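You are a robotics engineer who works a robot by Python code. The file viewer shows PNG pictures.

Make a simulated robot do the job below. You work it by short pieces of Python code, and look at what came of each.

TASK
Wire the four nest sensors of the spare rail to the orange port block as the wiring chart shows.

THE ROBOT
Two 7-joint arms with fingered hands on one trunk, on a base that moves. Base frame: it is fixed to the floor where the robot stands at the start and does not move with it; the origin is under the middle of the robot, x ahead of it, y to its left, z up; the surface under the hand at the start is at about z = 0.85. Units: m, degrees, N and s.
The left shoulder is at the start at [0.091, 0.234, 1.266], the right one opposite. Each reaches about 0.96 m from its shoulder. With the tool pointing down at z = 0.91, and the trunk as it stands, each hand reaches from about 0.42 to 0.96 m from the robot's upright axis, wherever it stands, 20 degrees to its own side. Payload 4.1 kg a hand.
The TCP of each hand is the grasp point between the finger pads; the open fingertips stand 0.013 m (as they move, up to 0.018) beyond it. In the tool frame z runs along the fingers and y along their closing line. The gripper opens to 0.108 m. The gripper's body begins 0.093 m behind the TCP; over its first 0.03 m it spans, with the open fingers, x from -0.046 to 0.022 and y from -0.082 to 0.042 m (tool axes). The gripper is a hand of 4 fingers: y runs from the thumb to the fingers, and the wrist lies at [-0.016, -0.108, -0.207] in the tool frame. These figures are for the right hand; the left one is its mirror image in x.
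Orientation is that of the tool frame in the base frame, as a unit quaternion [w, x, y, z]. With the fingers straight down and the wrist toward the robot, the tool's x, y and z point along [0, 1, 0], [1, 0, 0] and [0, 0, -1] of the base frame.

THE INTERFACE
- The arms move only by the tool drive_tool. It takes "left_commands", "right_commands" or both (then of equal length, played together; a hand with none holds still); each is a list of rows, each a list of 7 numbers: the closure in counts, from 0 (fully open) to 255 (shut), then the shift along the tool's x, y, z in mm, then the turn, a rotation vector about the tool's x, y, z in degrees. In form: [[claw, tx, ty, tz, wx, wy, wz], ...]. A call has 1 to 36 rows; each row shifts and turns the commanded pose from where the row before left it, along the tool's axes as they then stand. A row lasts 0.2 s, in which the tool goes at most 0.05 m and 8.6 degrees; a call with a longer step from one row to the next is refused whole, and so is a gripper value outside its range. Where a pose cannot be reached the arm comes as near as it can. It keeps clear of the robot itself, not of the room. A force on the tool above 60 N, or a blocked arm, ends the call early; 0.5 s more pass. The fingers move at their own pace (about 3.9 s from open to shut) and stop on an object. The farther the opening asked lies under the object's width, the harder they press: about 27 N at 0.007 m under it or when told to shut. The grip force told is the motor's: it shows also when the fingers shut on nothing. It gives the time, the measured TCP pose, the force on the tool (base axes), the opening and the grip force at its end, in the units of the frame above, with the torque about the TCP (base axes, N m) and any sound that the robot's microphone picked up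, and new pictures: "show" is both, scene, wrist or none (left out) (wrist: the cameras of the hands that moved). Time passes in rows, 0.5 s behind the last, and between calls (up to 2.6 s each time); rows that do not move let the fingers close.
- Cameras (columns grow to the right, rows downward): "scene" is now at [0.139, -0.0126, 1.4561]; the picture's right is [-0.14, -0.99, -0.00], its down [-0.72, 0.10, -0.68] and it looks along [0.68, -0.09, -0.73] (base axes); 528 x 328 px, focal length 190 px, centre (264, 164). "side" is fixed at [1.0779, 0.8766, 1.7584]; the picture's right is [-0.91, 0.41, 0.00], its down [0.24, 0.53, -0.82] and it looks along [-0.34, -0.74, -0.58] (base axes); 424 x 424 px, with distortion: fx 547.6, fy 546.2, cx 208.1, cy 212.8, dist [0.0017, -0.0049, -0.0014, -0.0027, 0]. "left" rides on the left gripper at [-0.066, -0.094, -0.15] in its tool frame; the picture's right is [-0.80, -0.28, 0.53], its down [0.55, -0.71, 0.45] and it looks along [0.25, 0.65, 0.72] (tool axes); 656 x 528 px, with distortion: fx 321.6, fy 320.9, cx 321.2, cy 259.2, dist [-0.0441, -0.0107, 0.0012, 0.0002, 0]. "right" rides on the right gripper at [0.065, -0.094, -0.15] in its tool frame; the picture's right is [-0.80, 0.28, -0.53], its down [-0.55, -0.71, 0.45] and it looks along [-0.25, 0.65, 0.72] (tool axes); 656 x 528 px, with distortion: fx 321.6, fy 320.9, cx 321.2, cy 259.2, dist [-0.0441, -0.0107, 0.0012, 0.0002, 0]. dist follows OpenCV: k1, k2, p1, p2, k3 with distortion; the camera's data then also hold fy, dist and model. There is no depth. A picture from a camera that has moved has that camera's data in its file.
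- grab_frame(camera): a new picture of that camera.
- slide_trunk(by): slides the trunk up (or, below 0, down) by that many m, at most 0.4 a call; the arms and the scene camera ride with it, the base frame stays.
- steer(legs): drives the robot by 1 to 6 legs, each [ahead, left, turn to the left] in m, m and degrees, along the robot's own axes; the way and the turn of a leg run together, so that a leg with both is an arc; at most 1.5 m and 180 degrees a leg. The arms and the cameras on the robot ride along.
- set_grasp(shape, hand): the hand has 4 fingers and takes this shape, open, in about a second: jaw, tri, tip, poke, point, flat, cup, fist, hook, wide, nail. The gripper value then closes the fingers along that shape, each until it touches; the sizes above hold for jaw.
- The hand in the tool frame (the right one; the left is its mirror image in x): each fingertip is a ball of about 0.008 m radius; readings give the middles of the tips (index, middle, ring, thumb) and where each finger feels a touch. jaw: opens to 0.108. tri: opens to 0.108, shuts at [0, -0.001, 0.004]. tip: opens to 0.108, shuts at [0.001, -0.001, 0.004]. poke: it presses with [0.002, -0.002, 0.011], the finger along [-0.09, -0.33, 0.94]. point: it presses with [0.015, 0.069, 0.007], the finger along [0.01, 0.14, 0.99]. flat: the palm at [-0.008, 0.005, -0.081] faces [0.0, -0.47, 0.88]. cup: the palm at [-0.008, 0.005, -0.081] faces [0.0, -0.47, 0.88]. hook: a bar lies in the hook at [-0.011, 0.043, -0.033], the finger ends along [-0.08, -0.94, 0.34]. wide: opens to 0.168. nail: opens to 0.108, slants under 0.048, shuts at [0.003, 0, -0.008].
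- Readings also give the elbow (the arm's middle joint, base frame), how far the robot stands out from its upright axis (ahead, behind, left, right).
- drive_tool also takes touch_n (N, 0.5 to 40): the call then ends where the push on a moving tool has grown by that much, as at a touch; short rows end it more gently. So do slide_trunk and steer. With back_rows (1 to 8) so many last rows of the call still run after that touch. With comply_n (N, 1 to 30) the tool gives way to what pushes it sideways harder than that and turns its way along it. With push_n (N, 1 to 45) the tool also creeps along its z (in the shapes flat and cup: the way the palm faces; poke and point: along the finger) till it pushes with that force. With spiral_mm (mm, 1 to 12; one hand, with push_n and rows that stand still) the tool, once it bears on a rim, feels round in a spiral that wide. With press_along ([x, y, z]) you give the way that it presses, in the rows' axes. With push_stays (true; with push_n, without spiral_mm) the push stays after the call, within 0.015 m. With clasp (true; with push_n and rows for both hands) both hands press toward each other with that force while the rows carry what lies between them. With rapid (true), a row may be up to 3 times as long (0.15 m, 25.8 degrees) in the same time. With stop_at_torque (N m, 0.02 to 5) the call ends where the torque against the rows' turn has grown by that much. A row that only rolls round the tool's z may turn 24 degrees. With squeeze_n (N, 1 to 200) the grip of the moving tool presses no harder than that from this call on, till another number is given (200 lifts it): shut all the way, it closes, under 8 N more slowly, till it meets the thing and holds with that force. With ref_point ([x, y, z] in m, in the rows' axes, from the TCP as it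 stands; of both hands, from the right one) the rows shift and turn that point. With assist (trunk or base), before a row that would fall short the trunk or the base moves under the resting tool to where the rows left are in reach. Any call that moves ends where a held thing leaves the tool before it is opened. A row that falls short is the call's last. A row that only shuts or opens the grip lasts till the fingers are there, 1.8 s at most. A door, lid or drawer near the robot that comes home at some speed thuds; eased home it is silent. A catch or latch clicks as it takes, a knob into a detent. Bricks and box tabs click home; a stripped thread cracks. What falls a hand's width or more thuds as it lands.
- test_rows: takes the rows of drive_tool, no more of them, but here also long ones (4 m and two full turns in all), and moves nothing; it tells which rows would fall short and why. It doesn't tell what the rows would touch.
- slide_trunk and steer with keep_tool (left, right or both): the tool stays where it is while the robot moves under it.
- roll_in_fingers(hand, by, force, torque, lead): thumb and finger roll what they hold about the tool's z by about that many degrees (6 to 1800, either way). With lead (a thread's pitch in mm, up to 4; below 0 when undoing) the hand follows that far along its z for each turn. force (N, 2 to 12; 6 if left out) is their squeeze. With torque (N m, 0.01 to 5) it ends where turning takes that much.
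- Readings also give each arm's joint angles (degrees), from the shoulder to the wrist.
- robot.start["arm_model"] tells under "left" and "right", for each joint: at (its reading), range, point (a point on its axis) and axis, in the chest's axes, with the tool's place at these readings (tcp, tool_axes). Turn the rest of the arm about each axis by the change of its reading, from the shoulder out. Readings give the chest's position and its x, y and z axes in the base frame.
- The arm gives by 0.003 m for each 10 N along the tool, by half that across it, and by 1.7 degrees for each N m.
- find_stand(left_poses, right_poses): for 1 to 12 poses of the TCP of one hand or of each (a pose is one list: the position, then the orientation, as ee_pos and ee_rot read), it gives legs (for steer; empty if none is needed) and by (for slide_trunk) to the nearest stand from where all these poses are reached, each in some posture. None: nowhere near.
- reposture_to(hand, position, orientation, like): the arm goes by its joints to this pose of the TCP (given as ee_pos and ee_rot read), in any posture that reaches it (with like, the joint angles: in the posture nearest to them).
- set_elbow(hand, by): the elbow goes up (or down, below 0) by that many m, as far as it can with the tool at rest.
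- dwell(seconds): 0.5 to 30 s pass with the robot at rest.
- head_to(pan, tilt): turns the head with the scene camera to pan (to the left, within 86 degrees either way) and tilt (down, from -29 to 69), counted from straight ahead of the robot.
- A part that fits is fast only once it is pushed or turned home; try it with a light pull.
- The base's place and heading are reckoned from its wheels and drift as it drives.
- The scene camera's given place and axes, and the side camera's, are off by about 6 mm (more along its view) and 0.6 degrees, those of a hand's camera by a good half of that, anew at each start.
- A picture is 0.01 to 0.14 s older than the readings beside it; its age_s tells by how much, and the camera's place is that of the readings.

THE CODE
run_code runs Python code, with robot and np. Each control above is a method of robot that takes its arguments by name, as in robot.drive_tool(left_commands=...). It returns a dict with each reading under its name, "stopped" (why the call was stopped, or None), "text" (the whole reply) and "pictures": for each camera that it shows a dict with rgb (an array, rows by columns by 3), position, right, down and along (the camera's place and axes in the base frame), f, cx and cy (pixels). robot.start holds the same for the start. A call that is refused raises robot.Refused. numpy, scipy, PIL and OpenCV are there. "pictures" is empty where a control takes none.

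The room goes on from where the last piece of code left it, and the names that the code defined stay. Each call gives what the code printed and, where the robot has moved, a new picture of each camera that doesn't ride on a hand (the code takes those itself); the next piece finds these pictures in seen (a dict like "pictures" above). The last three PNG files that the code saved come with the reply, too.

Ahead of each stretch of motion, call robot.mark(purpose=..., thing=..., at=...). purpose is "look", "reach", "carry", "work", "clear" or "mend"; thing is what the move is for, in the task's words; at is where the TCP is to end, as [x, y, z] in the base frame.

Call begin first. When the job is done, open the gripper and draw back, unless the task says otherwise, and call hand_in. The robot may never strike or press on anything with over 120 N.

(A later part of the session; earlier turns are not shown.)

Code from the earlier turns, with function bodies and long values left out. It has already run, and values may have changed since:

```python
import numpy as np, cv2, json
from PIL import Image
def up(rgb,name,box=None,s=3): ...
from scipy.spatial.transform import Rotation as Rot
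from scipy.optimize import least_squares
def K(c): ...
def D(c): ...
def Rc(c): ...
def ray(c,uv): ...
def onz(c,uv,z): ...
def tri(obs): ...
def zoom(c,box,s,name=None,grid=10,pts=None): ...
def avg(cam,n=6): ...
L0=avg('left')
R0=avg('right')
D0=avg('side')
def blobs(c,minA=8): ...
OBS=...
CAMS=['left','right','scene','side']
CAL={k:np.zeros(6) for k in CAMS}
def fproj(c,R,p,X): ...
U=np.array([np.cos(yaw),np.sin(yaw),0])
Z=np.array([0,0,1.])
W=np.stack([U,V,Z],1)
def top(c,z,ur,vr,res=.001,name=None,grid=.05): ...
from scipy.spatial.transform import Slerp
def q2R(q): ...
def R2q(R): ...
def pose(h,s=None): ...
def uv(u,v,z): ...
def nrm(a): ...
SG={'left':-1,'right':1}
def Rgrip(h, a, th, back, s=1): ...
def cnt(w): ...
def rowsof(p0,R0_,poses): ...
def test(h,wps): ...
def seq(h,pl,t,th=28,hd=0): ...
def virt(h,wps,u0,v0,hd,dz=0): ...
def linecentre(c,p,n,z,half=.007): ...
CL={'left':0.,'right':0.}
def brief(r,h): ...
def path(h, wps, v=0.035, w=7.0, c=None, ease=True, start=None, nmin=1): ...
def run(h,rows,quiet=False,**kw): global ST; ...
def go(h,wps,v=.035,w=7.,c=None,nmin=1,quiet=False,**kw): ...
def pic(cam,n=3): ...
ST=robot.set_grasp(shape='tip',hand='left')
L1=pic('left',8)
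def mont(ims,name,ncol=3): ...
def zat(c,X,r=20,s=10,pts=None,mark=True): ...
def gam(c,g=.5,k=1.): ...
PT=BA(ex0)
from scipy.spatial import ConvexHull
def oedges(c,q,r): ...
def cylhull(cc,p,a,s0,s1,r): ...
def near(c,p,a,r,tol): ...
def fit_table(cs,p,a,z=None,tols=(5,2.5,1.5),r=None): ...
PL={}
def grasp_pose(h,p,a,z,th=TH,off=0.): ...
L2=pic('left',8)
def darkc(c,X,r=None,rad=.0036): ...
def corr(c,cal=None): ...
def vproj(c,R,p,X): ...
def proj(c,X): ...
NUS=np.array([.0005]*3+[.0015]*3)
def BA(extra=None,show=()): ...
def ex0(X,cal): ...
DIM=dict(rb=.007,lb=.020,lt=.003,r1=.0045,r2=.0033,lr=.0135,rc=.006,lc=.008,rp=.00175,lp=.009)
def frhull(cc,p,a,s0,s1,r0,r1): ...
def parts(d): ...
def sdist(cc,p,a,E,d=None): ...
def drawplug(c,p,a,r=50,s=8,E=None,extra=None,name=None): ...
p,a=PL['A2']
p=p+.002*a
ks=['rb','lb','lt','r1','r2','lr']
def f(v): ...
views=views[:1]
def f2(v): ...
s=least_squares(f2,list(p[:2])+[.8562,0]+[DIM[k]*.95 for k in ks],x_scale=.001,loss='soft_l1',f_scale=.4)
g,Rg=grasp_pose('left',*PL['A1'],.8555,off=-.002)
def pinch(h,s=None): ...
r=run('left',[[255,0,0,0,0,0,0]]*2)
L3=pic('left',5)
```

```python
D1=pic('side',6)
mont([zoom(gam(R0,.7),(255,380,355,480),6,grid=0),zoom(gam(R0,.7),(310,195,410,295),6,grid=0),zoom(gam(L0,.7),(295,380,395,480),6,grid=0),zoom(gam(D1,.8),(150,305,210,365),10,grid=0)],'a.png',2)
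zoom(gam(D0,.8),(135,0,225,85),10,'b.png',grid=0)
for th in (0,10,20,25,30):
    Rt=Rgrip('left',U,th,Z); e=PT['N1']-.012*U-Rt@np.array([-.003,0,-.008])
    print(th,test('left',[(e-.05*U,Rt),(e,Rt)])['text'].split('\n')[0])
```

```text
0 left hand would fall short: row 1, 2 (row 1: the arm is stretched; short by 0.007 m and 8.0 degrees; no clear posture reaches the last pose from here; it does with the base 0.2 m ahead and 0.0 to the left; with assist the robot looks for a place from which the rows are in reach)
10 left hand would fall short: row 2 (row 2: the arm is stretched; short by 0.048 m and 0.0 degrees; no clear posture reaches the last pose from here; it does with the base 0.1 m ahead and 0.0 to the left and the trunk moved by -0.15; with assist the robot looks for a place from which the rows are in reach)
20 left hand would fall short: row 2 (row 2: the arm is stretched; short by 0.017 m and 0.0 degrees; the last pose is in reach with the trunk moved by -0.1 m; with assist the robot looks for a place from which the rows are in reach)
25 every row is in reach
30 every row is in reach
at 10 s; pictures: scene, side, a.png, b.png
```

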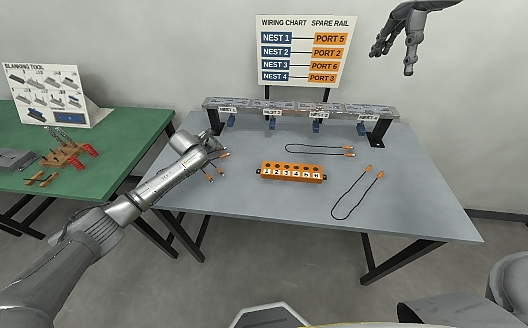

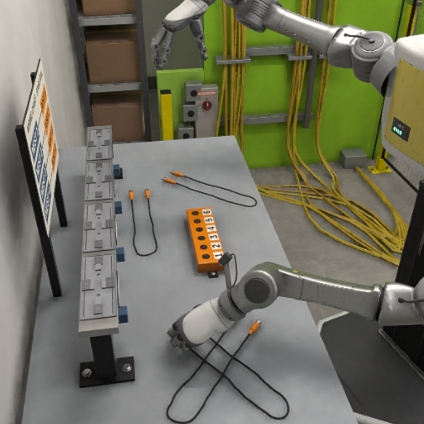

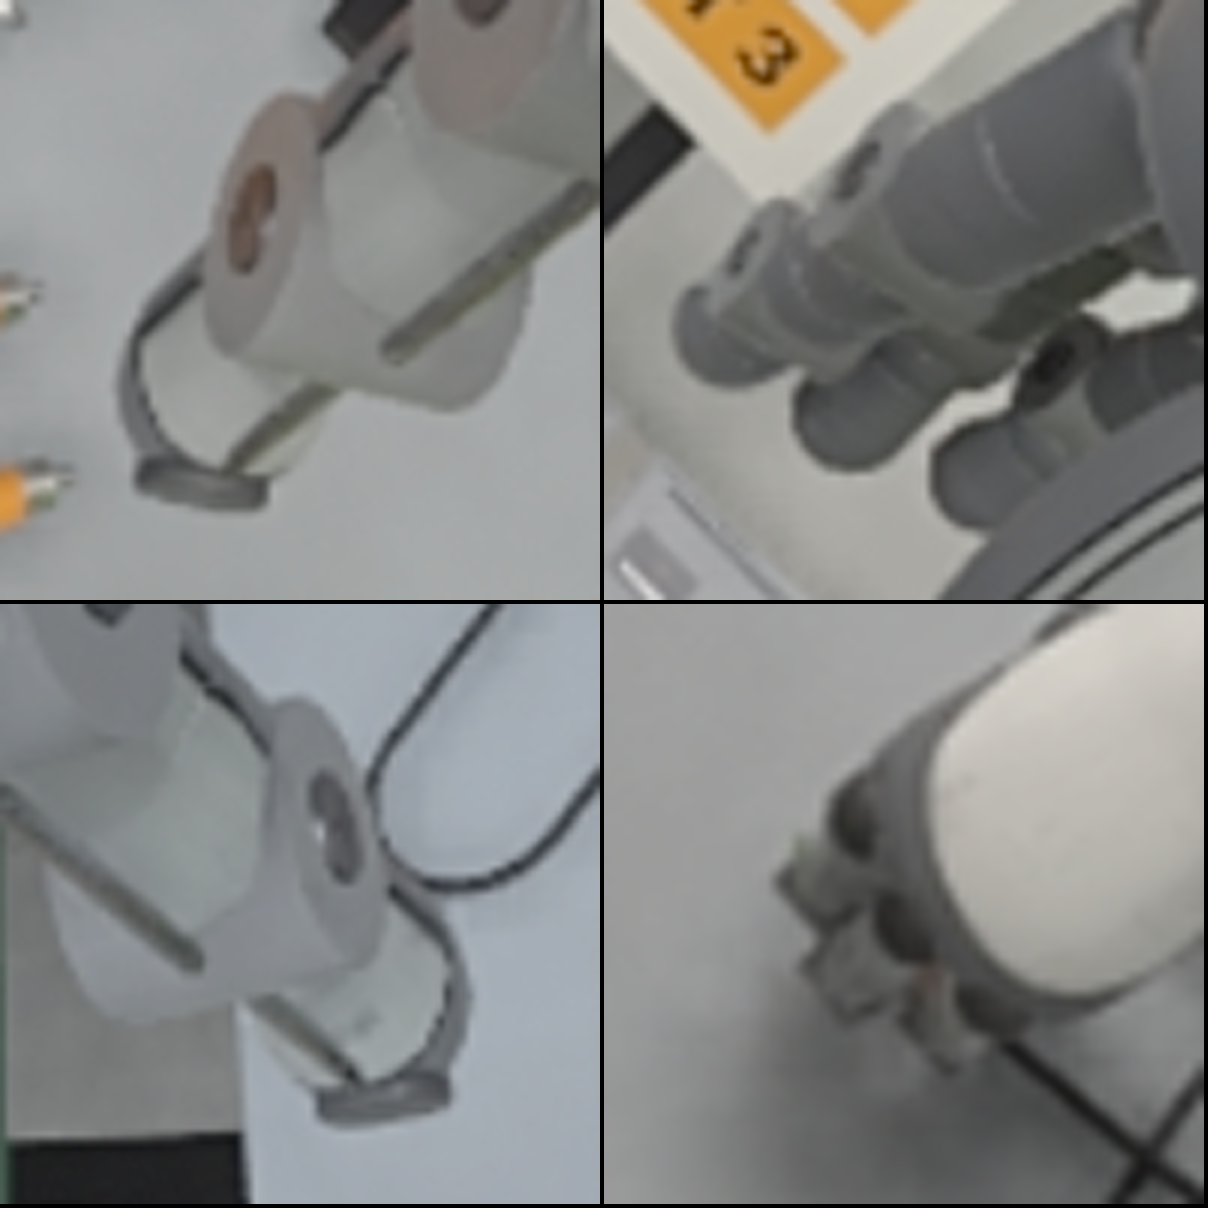

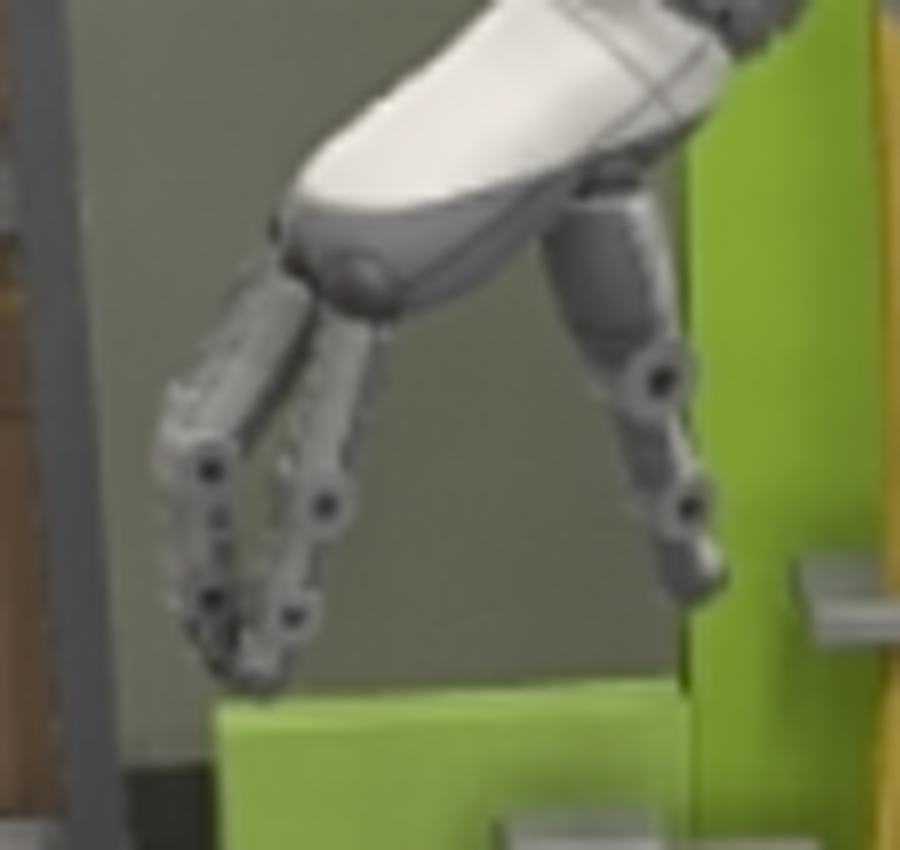

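```python
TH=20
PIN={'left':np.array([-.003,0,-.008]),'right':np.array([.003,0,-.008])}
g,Rg=grasp_pose('left',*PL['A1'],.8595,th=TH,off=-.001)
robot.mark(purpose='mend',thing='plug of the first cable',at=g.tolist())
rows=[[cnt(.028),0,0,0,0,0,0]]+path('left',[(g+.042*Z,Rg)],v=.015,c=cnt(.028))
r=run('left',rows)
ST=robot.set_grasp(shape='nail',hand='left'); brief(ST,'left')
r=run('left',[[cnt(.026),0,0,0,0,0,0]]*2)
L4=pic('left',5); drawplug(L4,*PL['A1'],70,7,name='a.png'); print([x@W for x in pinch('left')])
```

```text
t 12.3 stop None uvz [0.7432 0.3145 0.8895] F [ 0.0905 -0.7013 -0.2   ] w 0.0314 g 0.1 
  tips [[-0.0001, 0.0242, 0.0049], [0.0101, -0.0039, -0.0506], [0.0267, -0.0082, -0.0605], [0.001, -0.0233, 0.0024]] q [50.6, 29.1, -52.5, 79.9, 25.8, -63.0, 82.8]
   left joints allow a turn about the tool's z of : [50.0, -80.0]
t 13.2 stop None uvz [0.7433 0.3141 0.8894] F [-0.5411 -0.6687  0.5   ] w 0.1079 g 0.1 
  tips [[-0.0001, 0.0617, 0.0035], [0.0101, -0.0039, -0.0506], [0.0267, -0.0082, -0.0605], [0.0078, -0.0603, 0.0018]] q [50.6, 29.0, -52.5, 79.9, 25.8, -63.0, 82.7]
t 15.5 stop None uvz [0.7435 0.3145 0.8893] F [ 1.2736 -0.4773  0.7   ] w 0.0253 g 0.2 
  tips [[-0.0022, 0.018, -0.0083], [0.0084, -0.0035, -0.0506], [0.0267, -0.0082, -0.0605], [-0.0001, -0.0207, -0.009]] q [50.6, 29.0, -52.5, 79.9, 25.8, -62.9, 82.7]
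   left_mean force : [0.23, -0.08, -0.13]
   right_mean force : [0.01, 0.01, -0.11]
   left joints allow a turn about the tool's z of : [50.0, -80.0]
[array([0.7581, 0.3252, 0.8978]), array([0.7247, 0.3055, 0.8979])]
at 16 s; pictures: scene, side, a.png
```

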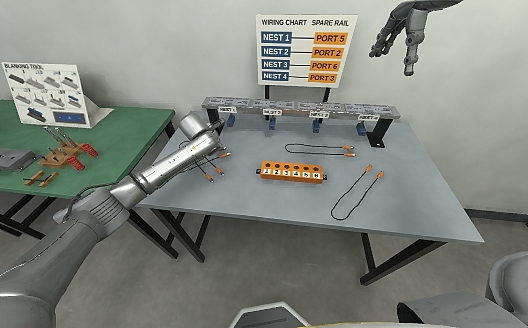

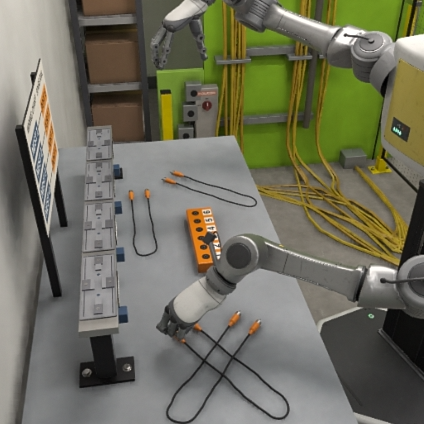

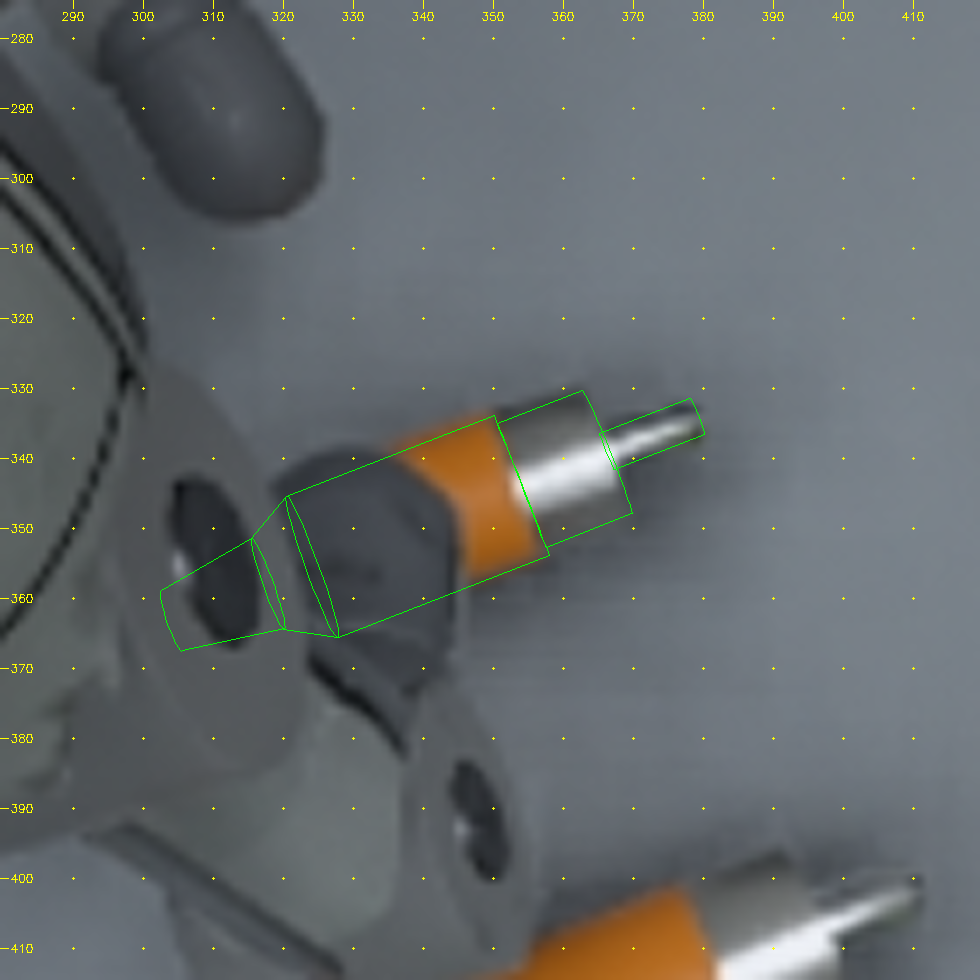

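```python
PIN={'left':np.array([-.002,-.001,-.0085]),'right':np.array([.002,-.001,-.0085])}
PL['A2']=fit_table([L4,L2],*PL['A2'],.8566,tols=(3,1.5,1)); print(PL['A2'][0]@W,PL['A2'][1]@W)
g,Rg=grasp_pose('left',*PL['A2'],.856,th=TH,off=-.001)
robot.mark(purpose='reach',thing='plug of the first cable',at=(g+.003*Z).tolist())
r=go('left',[(g+.032*Z,Rg,.02),(g+.012*Z,Rg,.012)]); print([x@W for x in pinch('left')])
r=go('left',[(g+.007*Z,Rg,.004),(g,Rg,.0012)],touch_n=2.5)
print([x@W for x in pinch('left')],np.mean(pinch('left'),0)@W)
L5=pic('left',5); drawplug(L5,*PL['A2'],70,7,name='a.png');
```

```text
[0.7057 0.2883 0.8568] [ 0.5667 -0.8239  0.    ]
t 16.9 stop None uvz [0.7054 0.2899 0.8592] F [-0.0475  0.9207  0.5   ] w 0.0261 g 0.0 
  tips [[-0.0021, 0.0194, -0.0084], [0.0104, -0.0033, -0.0506], [0.0267, -0.0082, -0.0605], [-0.0001, -0.0207, -0.009]] q [45.3, 29.0, -54.1, 86.5, 19.4, -65.3, 88.1]
   left joints allow a turn about the tool's z of : [60.0, -100.0]
[array([0.7209, 0.3016, 0.8678]), array([0.6866, 0.2807, 0.8677])]
t 18.6 stop stopped in row 6 (left hand): the force on the tool changed by as much as was asked; the commanded pose now lies on the row's line, as far along as the tool got uvz [0.707  0.2893 0.853 ] F [-0.0267  0.0964  0.3   ] w 0.026 g 0.1 
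  tips [[-0.0013, 0.0206, -0.0067], [0.0104, -0.0033, -0.0506], [0.0267, -0.0082, -0.0605], [-0.0001, -0.0207, -0.009]] q [45.0, 28.4, -54.2, 85.4, 18.8, -64.4, 88.0]
   left joints allow a turn about the tool's z of : [60.0, -100.0]
   stopped in row 6 (left hand) : the force on the tool changed by as much as was asked; the commanded pose now lies on the row's line, as far along as the tool got
[array([0.7234, 0.3018, 0.8598]), array([0.6882, 0.2801, 0.8615])] [0.7058 0.291  0.8606]
at 19 s; pictures: scene, side, a.png
```

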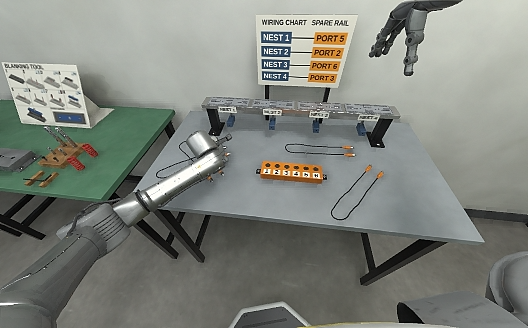

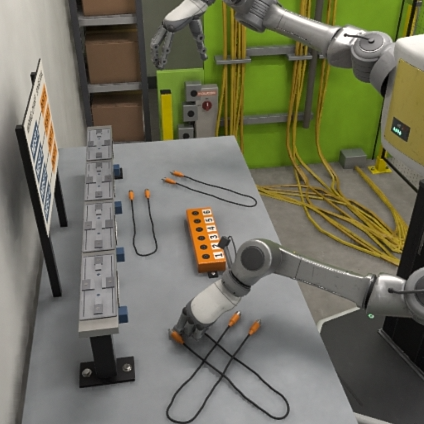

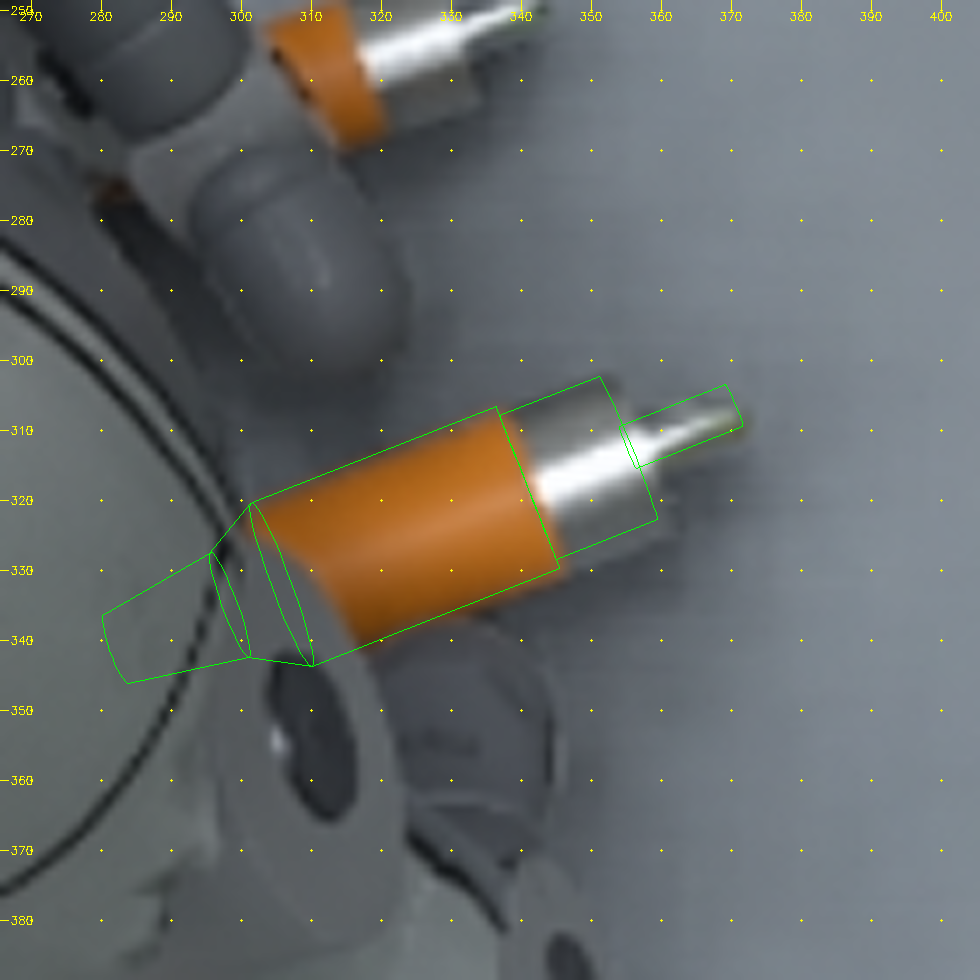

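```python
dn=(pose('left')[1].T@-Z).tolist()
r=run('left',[[CL['left'],0,0,0,0,0,0]]*2,push_n=3,press_along=dn); print([x@W for x in pinch('left')])
r=run('left',[[255,0,0,0,0,0,0]]*2,push_n=3,press_along=dn,squeeze_n=5); print([x@W for x in pinch('left')])
def touches(h):
    p,R=pose(h); return [None if t is None else (p+R@np.array(t))@W for t in ST.get(h+'_touch',[])]
print(touches('left'))
L6=pic('left',5); drawplug(L6,*PL['A2'],70,7,name='a.png');
```

```text
t 19.3 stop None uvz [0.7076 0.289  0.8525] F [0.5945 0.476  2.3   ] w 0.0257 g 0.0 
  tips [[-0.0013, 0.0206, -0.0067], [0.0104, -0.0033, -0.0506], [0.0267, -0.0082, -0.0605], [-0.0001, -0.0207, -0.009]] q [45.0, 28.3, -54.2, 85.1, 18.8, -64.3, 88.0]
   left_mean force : [0.1, 0.2, 0.59]
   left_touch : [[0.0041, 0.0173, -0.0004], None, None, None]
   right_mean force : [-0.01, -0.04, -0.02]
   left joints allow a turn about the tool's z of : [60.0, -100.0]
[array([0.7241, 0.3015, 0.8592]), array([0.6889, 0.2798, 0.861 ])]
t 21.7 stop None uvz [0.7065 0.2881 0.8503] F [-0.3529  0.5248  3.2   ] w 0.0118 g 5.3 
  tips [[-0.0029, 0.0127, -0.0085], [0.0089, -0.0039, -0.0602], [0.0264, -0.0057, -0.0682], [-0.0011, -0.0125, -0.0092]] q [45.0, 28.2, -54.3, 84.9, 18.8, -64.1, 87.9]
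   left_mean force : [-0.23, -0.35, 2.48]
   left_touch : [[-0.0028, 0.008, -0.0063], None, None, [0.0002, -0.0073, -0.0077]]
   right_mean force : [0.18, -0.12, 0.06]
   left joints allow a turn about the tool's z of : [60.0, -100.0]
[array([0.7169, 0.2954, 0.8593]), array([0.695 , 0.2828, 0.8593])]
[array([0.7134, 0.2922, 0.8572]), None, None, array([0.6989, 0.2863, 0.8575])]
at 22 s; pictures: scene, side, a.png
```

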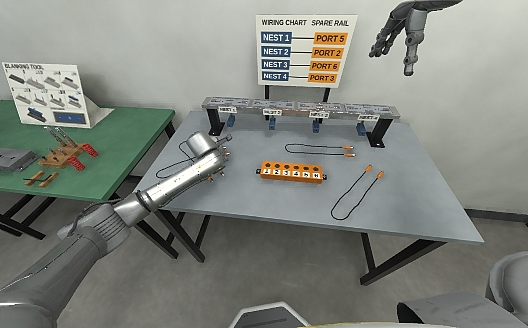

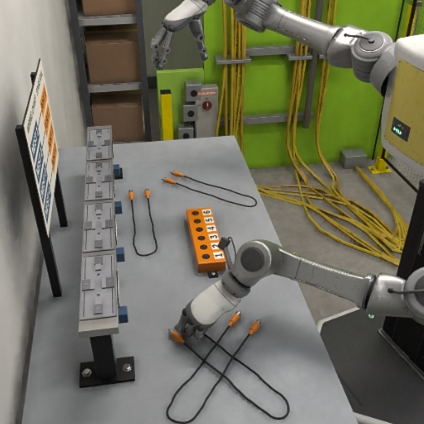

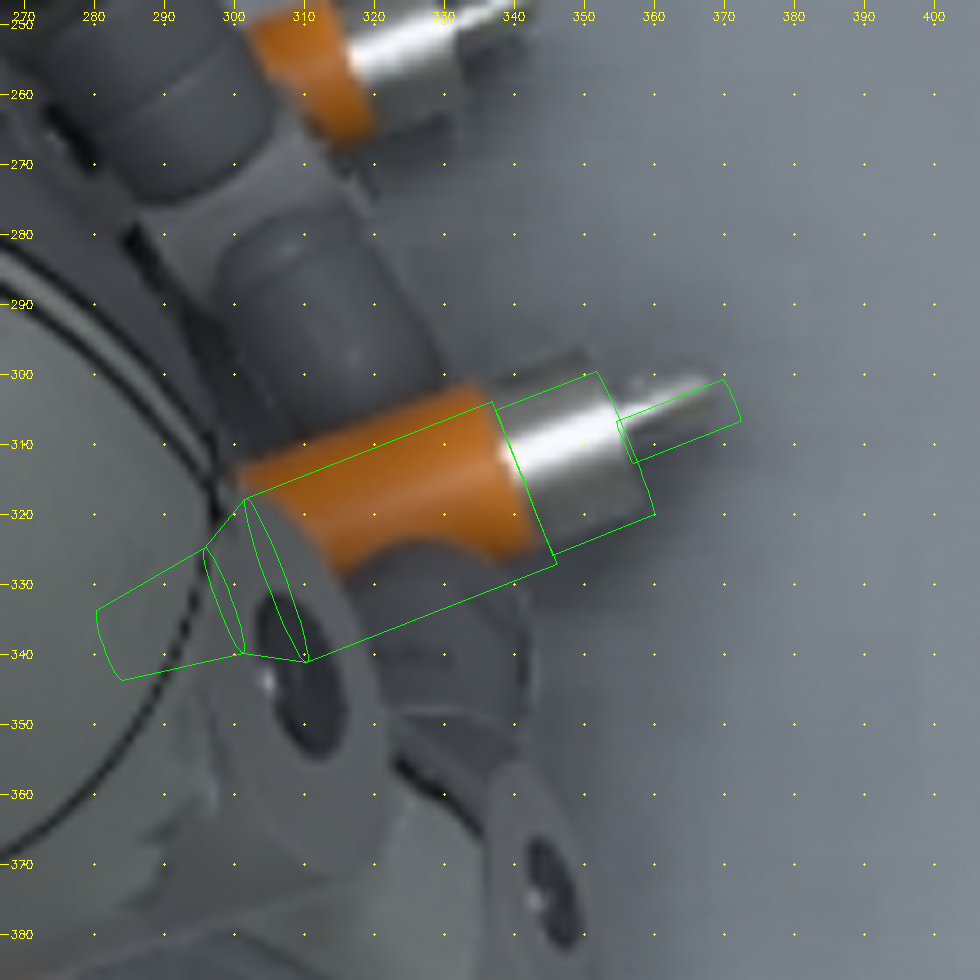

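```python
pA,aA=fit_table([L6],PL['A2'][0]+uv(.0005,.002,0),PL['A2'][1],.8567,tols=(3,1.5,1))
p,R=pose('left'); print('in tool',R.T@(pA-p),R.T@aA)
robot.mark(purpose='carry',thing='plug of the first cable to port 5',at=(PT['P5']+.04*Z).tolist())
IH=(R.T@(pA-p),R.T@aA)
r=go('left',[(p+.024*Z,R)],v=.008)
L7=pic('left',5); p,R=pose('left')
mont([drawplug(L6,pA,aA,55,6),drawplug(L7,p+R@IH[0],R@IH[1],55,6)],'a.png')
```

```text
in tool [-0.0009  0.0019 -0.0065] [-0.9397 -0.0162  0.3416]
t 23.0 stop None uvz [0.7057 0.2874 0.872 ] F [ 0.3425 -0.1127  0.5   ] w 0.0123 g 2.8 
  tips [[-0.0024, 0.0134, -0.008], [0.0087, -0.0027, -0.0582], [0.027, -0.0057, -0.0673], [-0.0017, -0.0147, -0.0091]] q [45.8, 29.1, -53.2, 87.6, 20.0, -66.9, 87.5]
   left_touch : [[-0.0033, 0.0065, -0.0084], None, None, [-0.0011, -0.0062, -0.009]]
   left joints allow a turn about the tool's z of : [60.0, -100.0]
at 23 s; pictures: scene, side, a.png
```

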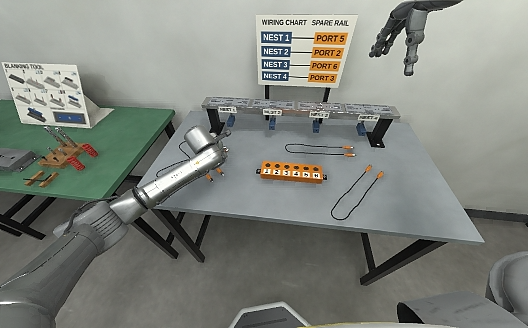

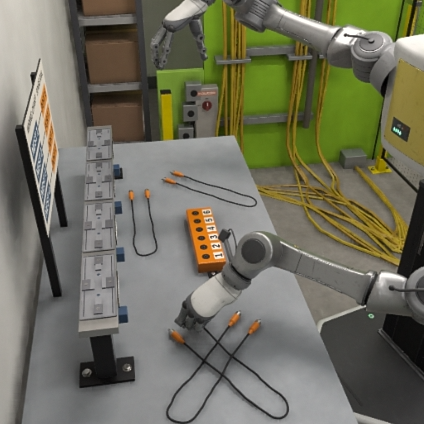

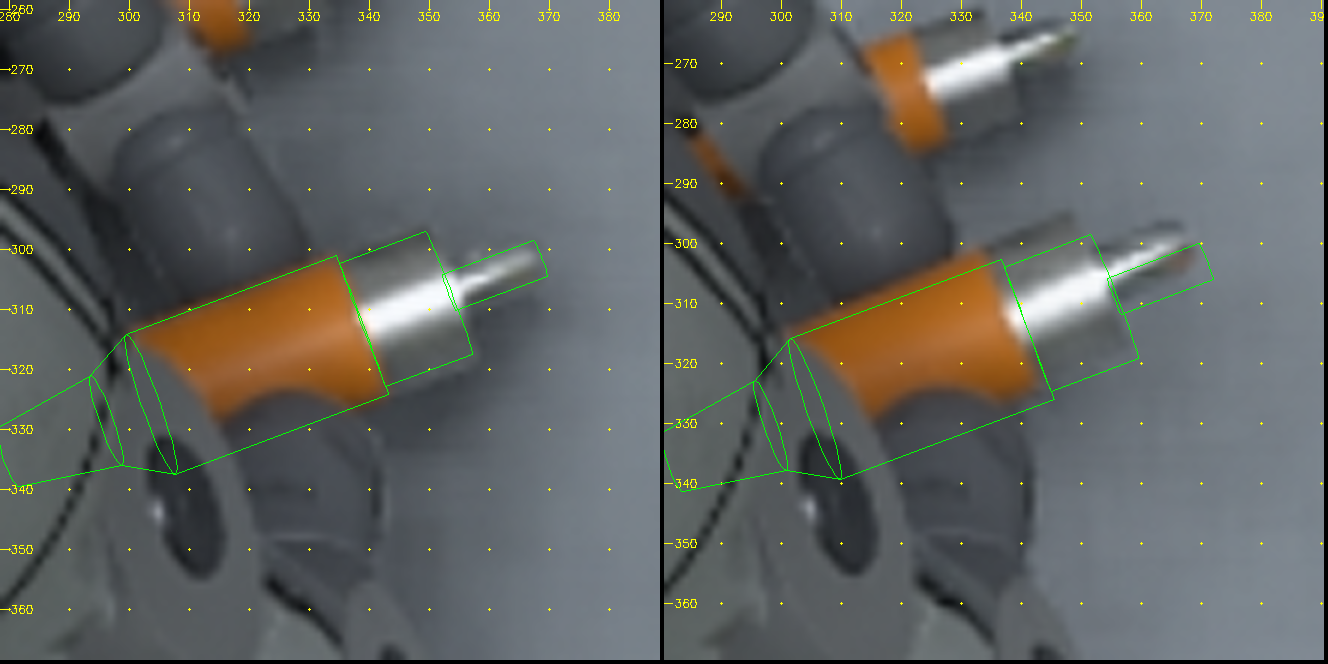

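```python
L0['st']=robot.start
for c in (L0,L1,L2,L3,L4,L5,L6,L7):
    p,R=pose('left',c['st']); print(R.T@(c['position']-p)*1e3, Rot.from_matrix(R.T@Rc(c)).as_euler('xyz',degrees=True))
p,R=pose('left')
r=run('left',rowsof(p,R,[(p+.001*Z*k,R,255) for k in (1,2,3)]),squeeze_n=12,show='wrist')
c=r['pictures']['left']; p,R=pose('left'); print(R.T@(c['position']-p)*1e3, Rot.from_matrix(R.T@Rc(c)).as_euler('xyz',degrees=True))
MOUNT={'left':(R.T@(c['position']-p),R.T@Rc(c))}
L8=pic('left',5); print((L8['position']-c['position'])*1e3)
def tcp(c):
    t,Q=MOUNT[c['cam']]; R=Rc(c)@Q.T; return c['position']-R@t,R
p,R=tcp(L6); IH=(R.T@(pA-p),R.T@aA); print(IH)
def inw(c,IH): p,R=tcp(c); return p+R@IH[0],R@IH[1]
mont([drawplug(c,*inw(c,IH),55,6) for c in (L7,L8)],'a.png')
```

```text
[ -65.9849  -92.1151 -152.0633] [  31.9733  -32.0776 -160.4739]
[ -66.1145  -92.4749 -151.2467] [  32.0048  -32.1216 -160.6525]
[ -65.31    -91.475  -149.8545] [  31.7213  -32.182  -160.4381]
[ -66.8923  -90.7874 -150.4851] [  32.0281  -32.1963 -160.588 ]
[ -65.7391  -92.8166 -152.1849] [  31.7267  -32.2323 -160.2611]
[ -66.0798  -92.7043 -149.3526] [  31.8427  -32.0784 -160.4584]
[ -65.0525  -92.0024 -150.5119] [  31.864   -32.1323 -160.5115]
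[ -64.3912  -90.6685 -151.0718] [  31.7969  -32.1622 -160.3862]
t 24.4 stop None uvz [0.7064 0.288  0.8751] F [ 0.2832 -0.6479  0.4   ] w 0.0113 g 5.4 
  tips [[-0.0031, 0.0124, -0.0072], [0.0086, -0.0035, -0.0609], [0.0272, -0.0054, -0.0689], [-0.0008, -0.0127, -0.0094]] q [46.0, 29.1, -53.0, 87.8, 20.3, -67.3, 87.4]
   left_touch : [[-0.0028, 0.0074, -0.0076], None, None, [-0.001, -0.0064, -0.0087]]
   left joints allow a turn about the tool's z of : [60.0, -100.0]
[ -66.299   -92.5839 -151.0708] [  32.0287  -32.187  -160.43  ]
[ 0.   0.  -0.1]
(array([-0.0024,  0.0019, -0.0073]), array([-0.9396, -0.0181,  0.3417]))
at 25 s; pictures: scene, side, a.png
```

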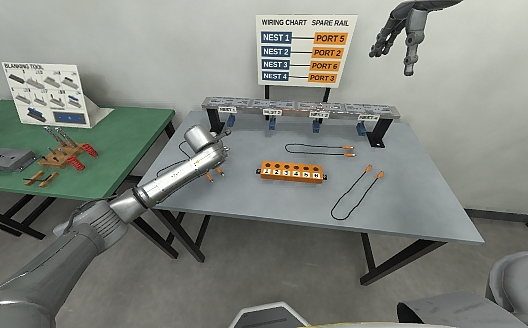

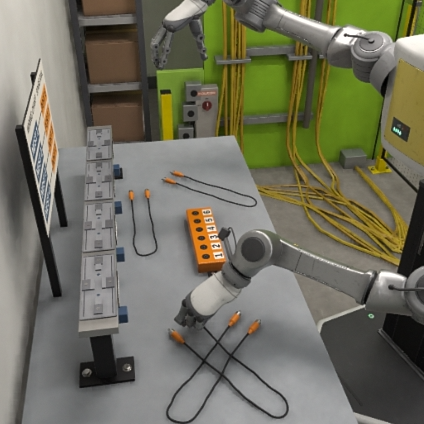

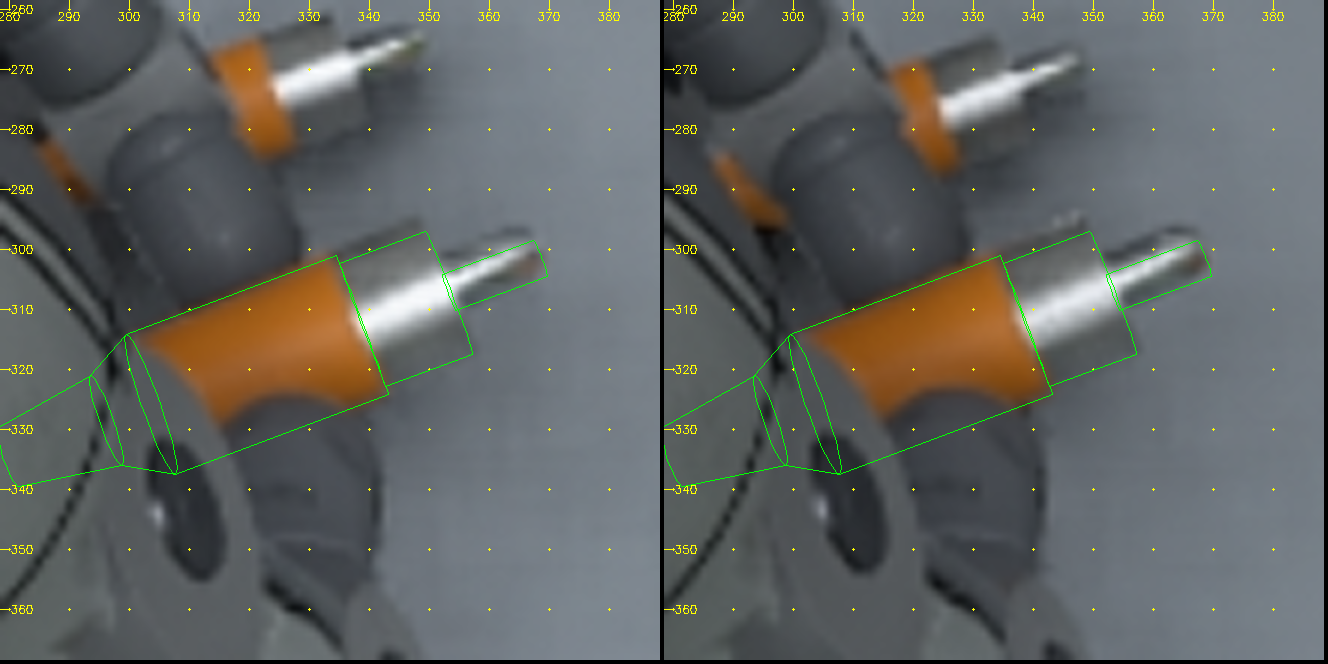

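```python
cs=(L0,L1,L2,L3,L4,L5,L6,L7,L8)
MOUNT['left']=(np.mean([pose('left',c['st'])[1].T@(c['position']-pose('left',c['st'])[0]) for c in cs],0),Rot.from_matrix([pose('left',c['st'])[1].T@Rc(c) for c in cs]).mean().as_matrix())
Mx=np.diag([-1,1,1.]); MOUNT['right']=(Mx@MOUNT['left'][0],Mx@MOUNT['left'][1]@Mx)
print(tcp(R0),pose('right',robot.start))
rawpose=pose
_PC={}
def pose(h,s=None):
    if s is not None: return rawpose(h,s)
    k=(h,ST['t'])
    if k not in _PC:
        c=robot.grab_frame(camera=h)['pictures'][h]; c['cam']=h; _PC[k]=tcp(c)
    return _PC[k]
def pinch(h):
    p,R=pose(h); t=np.array(ST[h+'_fingertips']); return p+R@t[0],p+R@t[3]
p,R=tcp(L6); IH=(R.T@(pA-p),R.T@aA); print(IH)
LT=DIM['lb']/2+DIM['lc']+DIM['lp']
def align(Rn,at,a):
    b=Rn@at; ax=np.cross(b,a); s=np.linalg.norm(ax)
    return Rn if s<1e-9 else Rot.from_rotvec(ax/s*np.arctan2(s,b@a)).as_matrix()@Rn
def tip_pose(IH,X,R): return X-R@(IH[0]+LT*IH[1]),R
def mid(Ra,Rb,f): return Slerp([0,1],Rot.from_matrix([Ra,Rb]))(f).as_matrix()
def sim(h,rows,every=2):
    p,R=pose(h)
    for i,r in enumerate(rows):
        p=p+R@np.array(r[1:4])/1e3; R=R@Rot.from_rotvec(np.radians(r[4:])).as_matrix()
        if i%every==0 or i==len(rows)-1: print(i,'tcp',np.round(p@W,3),'cam',np.round((p+R@MOUNT[h][0])@W,3),'wrist',np.round((p+R@np.array([-.016*SG[h],-.108,-.207]))@W,3))
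    print(robot.test_rows(**{h+'_commands':rows[:36]})['text'].split('\n')[0])
p,R=pose('left'); Rp=align(Rgrip('left',-Z,TH,-U),IH[1],-Z); e,_=tip_pose(IH,PT['P5']+.025*Z,Rp)
rows=path('left',[(uv(.695,.25,.945),mid(R,Rp,.15),.025),(uv(.655,.02,.975),mid(R,Rp,.8)),(e+.015*Z,Rp,.025),(e,Rp,.012)],v=.03,w=7)
sim('left',rows)
```

```text
(array([ 0.577 , -0.3705,  1.2768]), array([[ 0.0008,  1.    , -0.0011],
       [ 1.    , -0.0008,  0.0015],
       [ 0.0015, -0.0011, -1.    ]])) (array([ 0.578 , -0.3709,  1.277 ]), array([[ 0.    ,  1.    , -0.0028],
       [ 1.    ,  0.    ,  0.    ],
       [ 0.    , -0.0028, -1.    ]]))
(array([-0.0016,  0.0021, -0.0069]), array([-0.9396, -0.017 ,  0.3418]))
0 tcp [0.705 0.282 0.886] cam [0.629 0.218 1.047] wrist [0.564 0.29  1.073]
2 tcp [0.698 0.259 0.929] cam [0.599 0.185 1.072] wrist [0.543 0.262 1.104]
4 tcp [0.691 0.229 0.948] cam [0.57  0.152 1.07 ] wrist [0.523 0.231 1.11 ]
6 tcp [0.685 0.194 0.952] cam [0.543 0.121 1.051] wrist [0.504 0.199 1.1  ]
8 tcp [0.679 0.16  0.957] cam [0.518 0.097 1.032] wrist [0.487 0.172 1.09 ]
10 tcp [0.673 0.125 0.961] cam [0.498 0.079 1.013] wrist [0.474 0.149 1.081]
12 tcp [0.667 0.091 0.966] cam [0.483 0.066 0.997] wrist [0.463 0.129 1.073]
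14 tcp [0.661 0.056 0.97 ] cam [0.473 0.058 0.984] wrist [0.455 0.111 1.067]
16 tcp [0.656 0.022 0.973] cam [0.47  0.052 0.973] wrist [0.452 0.093 1.062]
18 tcp [ 0.655 -0.017  0.962] cam [0.476 0.042 0.953] wrist [0.456 0.073 1.047]
20 tcp [ 0.654 -0.055  0.948] cam [0.487 0.032 0.936] wrist [0.463 0.052 1.032]
22 tcp [ 0.654 -0.062  0.932] cam [0.49 0.03 0.92] wrist [0.465 0.048 1.016]
every row is in reach
at 25 s; pictures: scene, side
```

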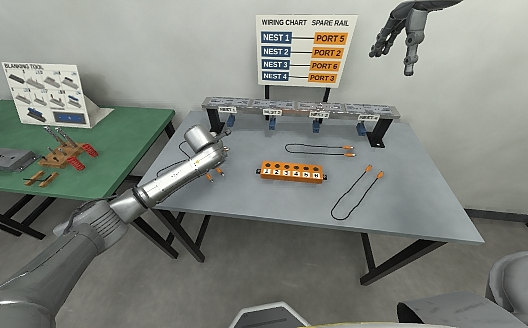

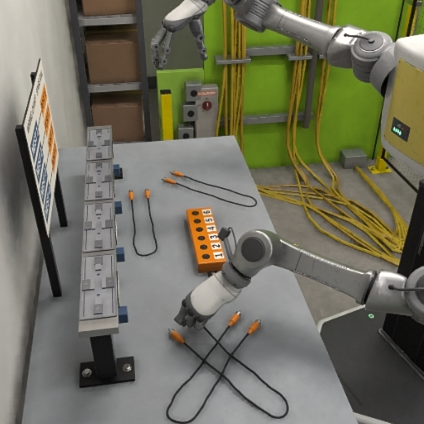

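```python
e,_=tip_pose(IH,PT['P5']+.04*Z,Rp)
rows=path('left',[(uv(.72,.235,.935),mid(R,Rp,.15),.025),(uv(.735,.0,.96),mid(R,Rp,.7)),(e,Rp,.02)],v=.03,w=7)
print(robot.test_rows(left_commands=rows)['text'].split('\n')[0],len(rows))
r=run('left',rows)
L9=pic('left',6); R9=pic('right',6); D9=pic('side',6)
zoom(L9,(0,0,656,528),2,'a.png',grid=50)
pp=inw(L9,IH)
mont([drawplug(L9,*pp,55,6),drawplug(R9,*pp,30,11),drawplug(D9,*pp,30,11),R9['rgb']],'b.png',2)
```

```text
every row is in reach 22
t 29.5 stop None uvz [ 0.6546 -0.0607  0.9457] F [ 0.5352 -0.0593 -0.4   ] w 0.0114 g 5.3 
  tips [[-0.0031, 0.0124, -0.0072], [0.0085, -0.002, -0.0631], [0.027, -0.0043, -0.0703], [-0.0008, -0.0127, -0.0094]] q [73.9, 17.0, -102.5, 88.7, -30.8, -38.6, 42.0]
   left_touch : [[-0.003, 0.0074, -0.0084], None, None, [-0.001, -0.0058, -0.009]]
   left joints allow a turn about the tool's z of : [50.0, -110.0]
at 30 s; pictures: scene, side, a.png, b.png
```

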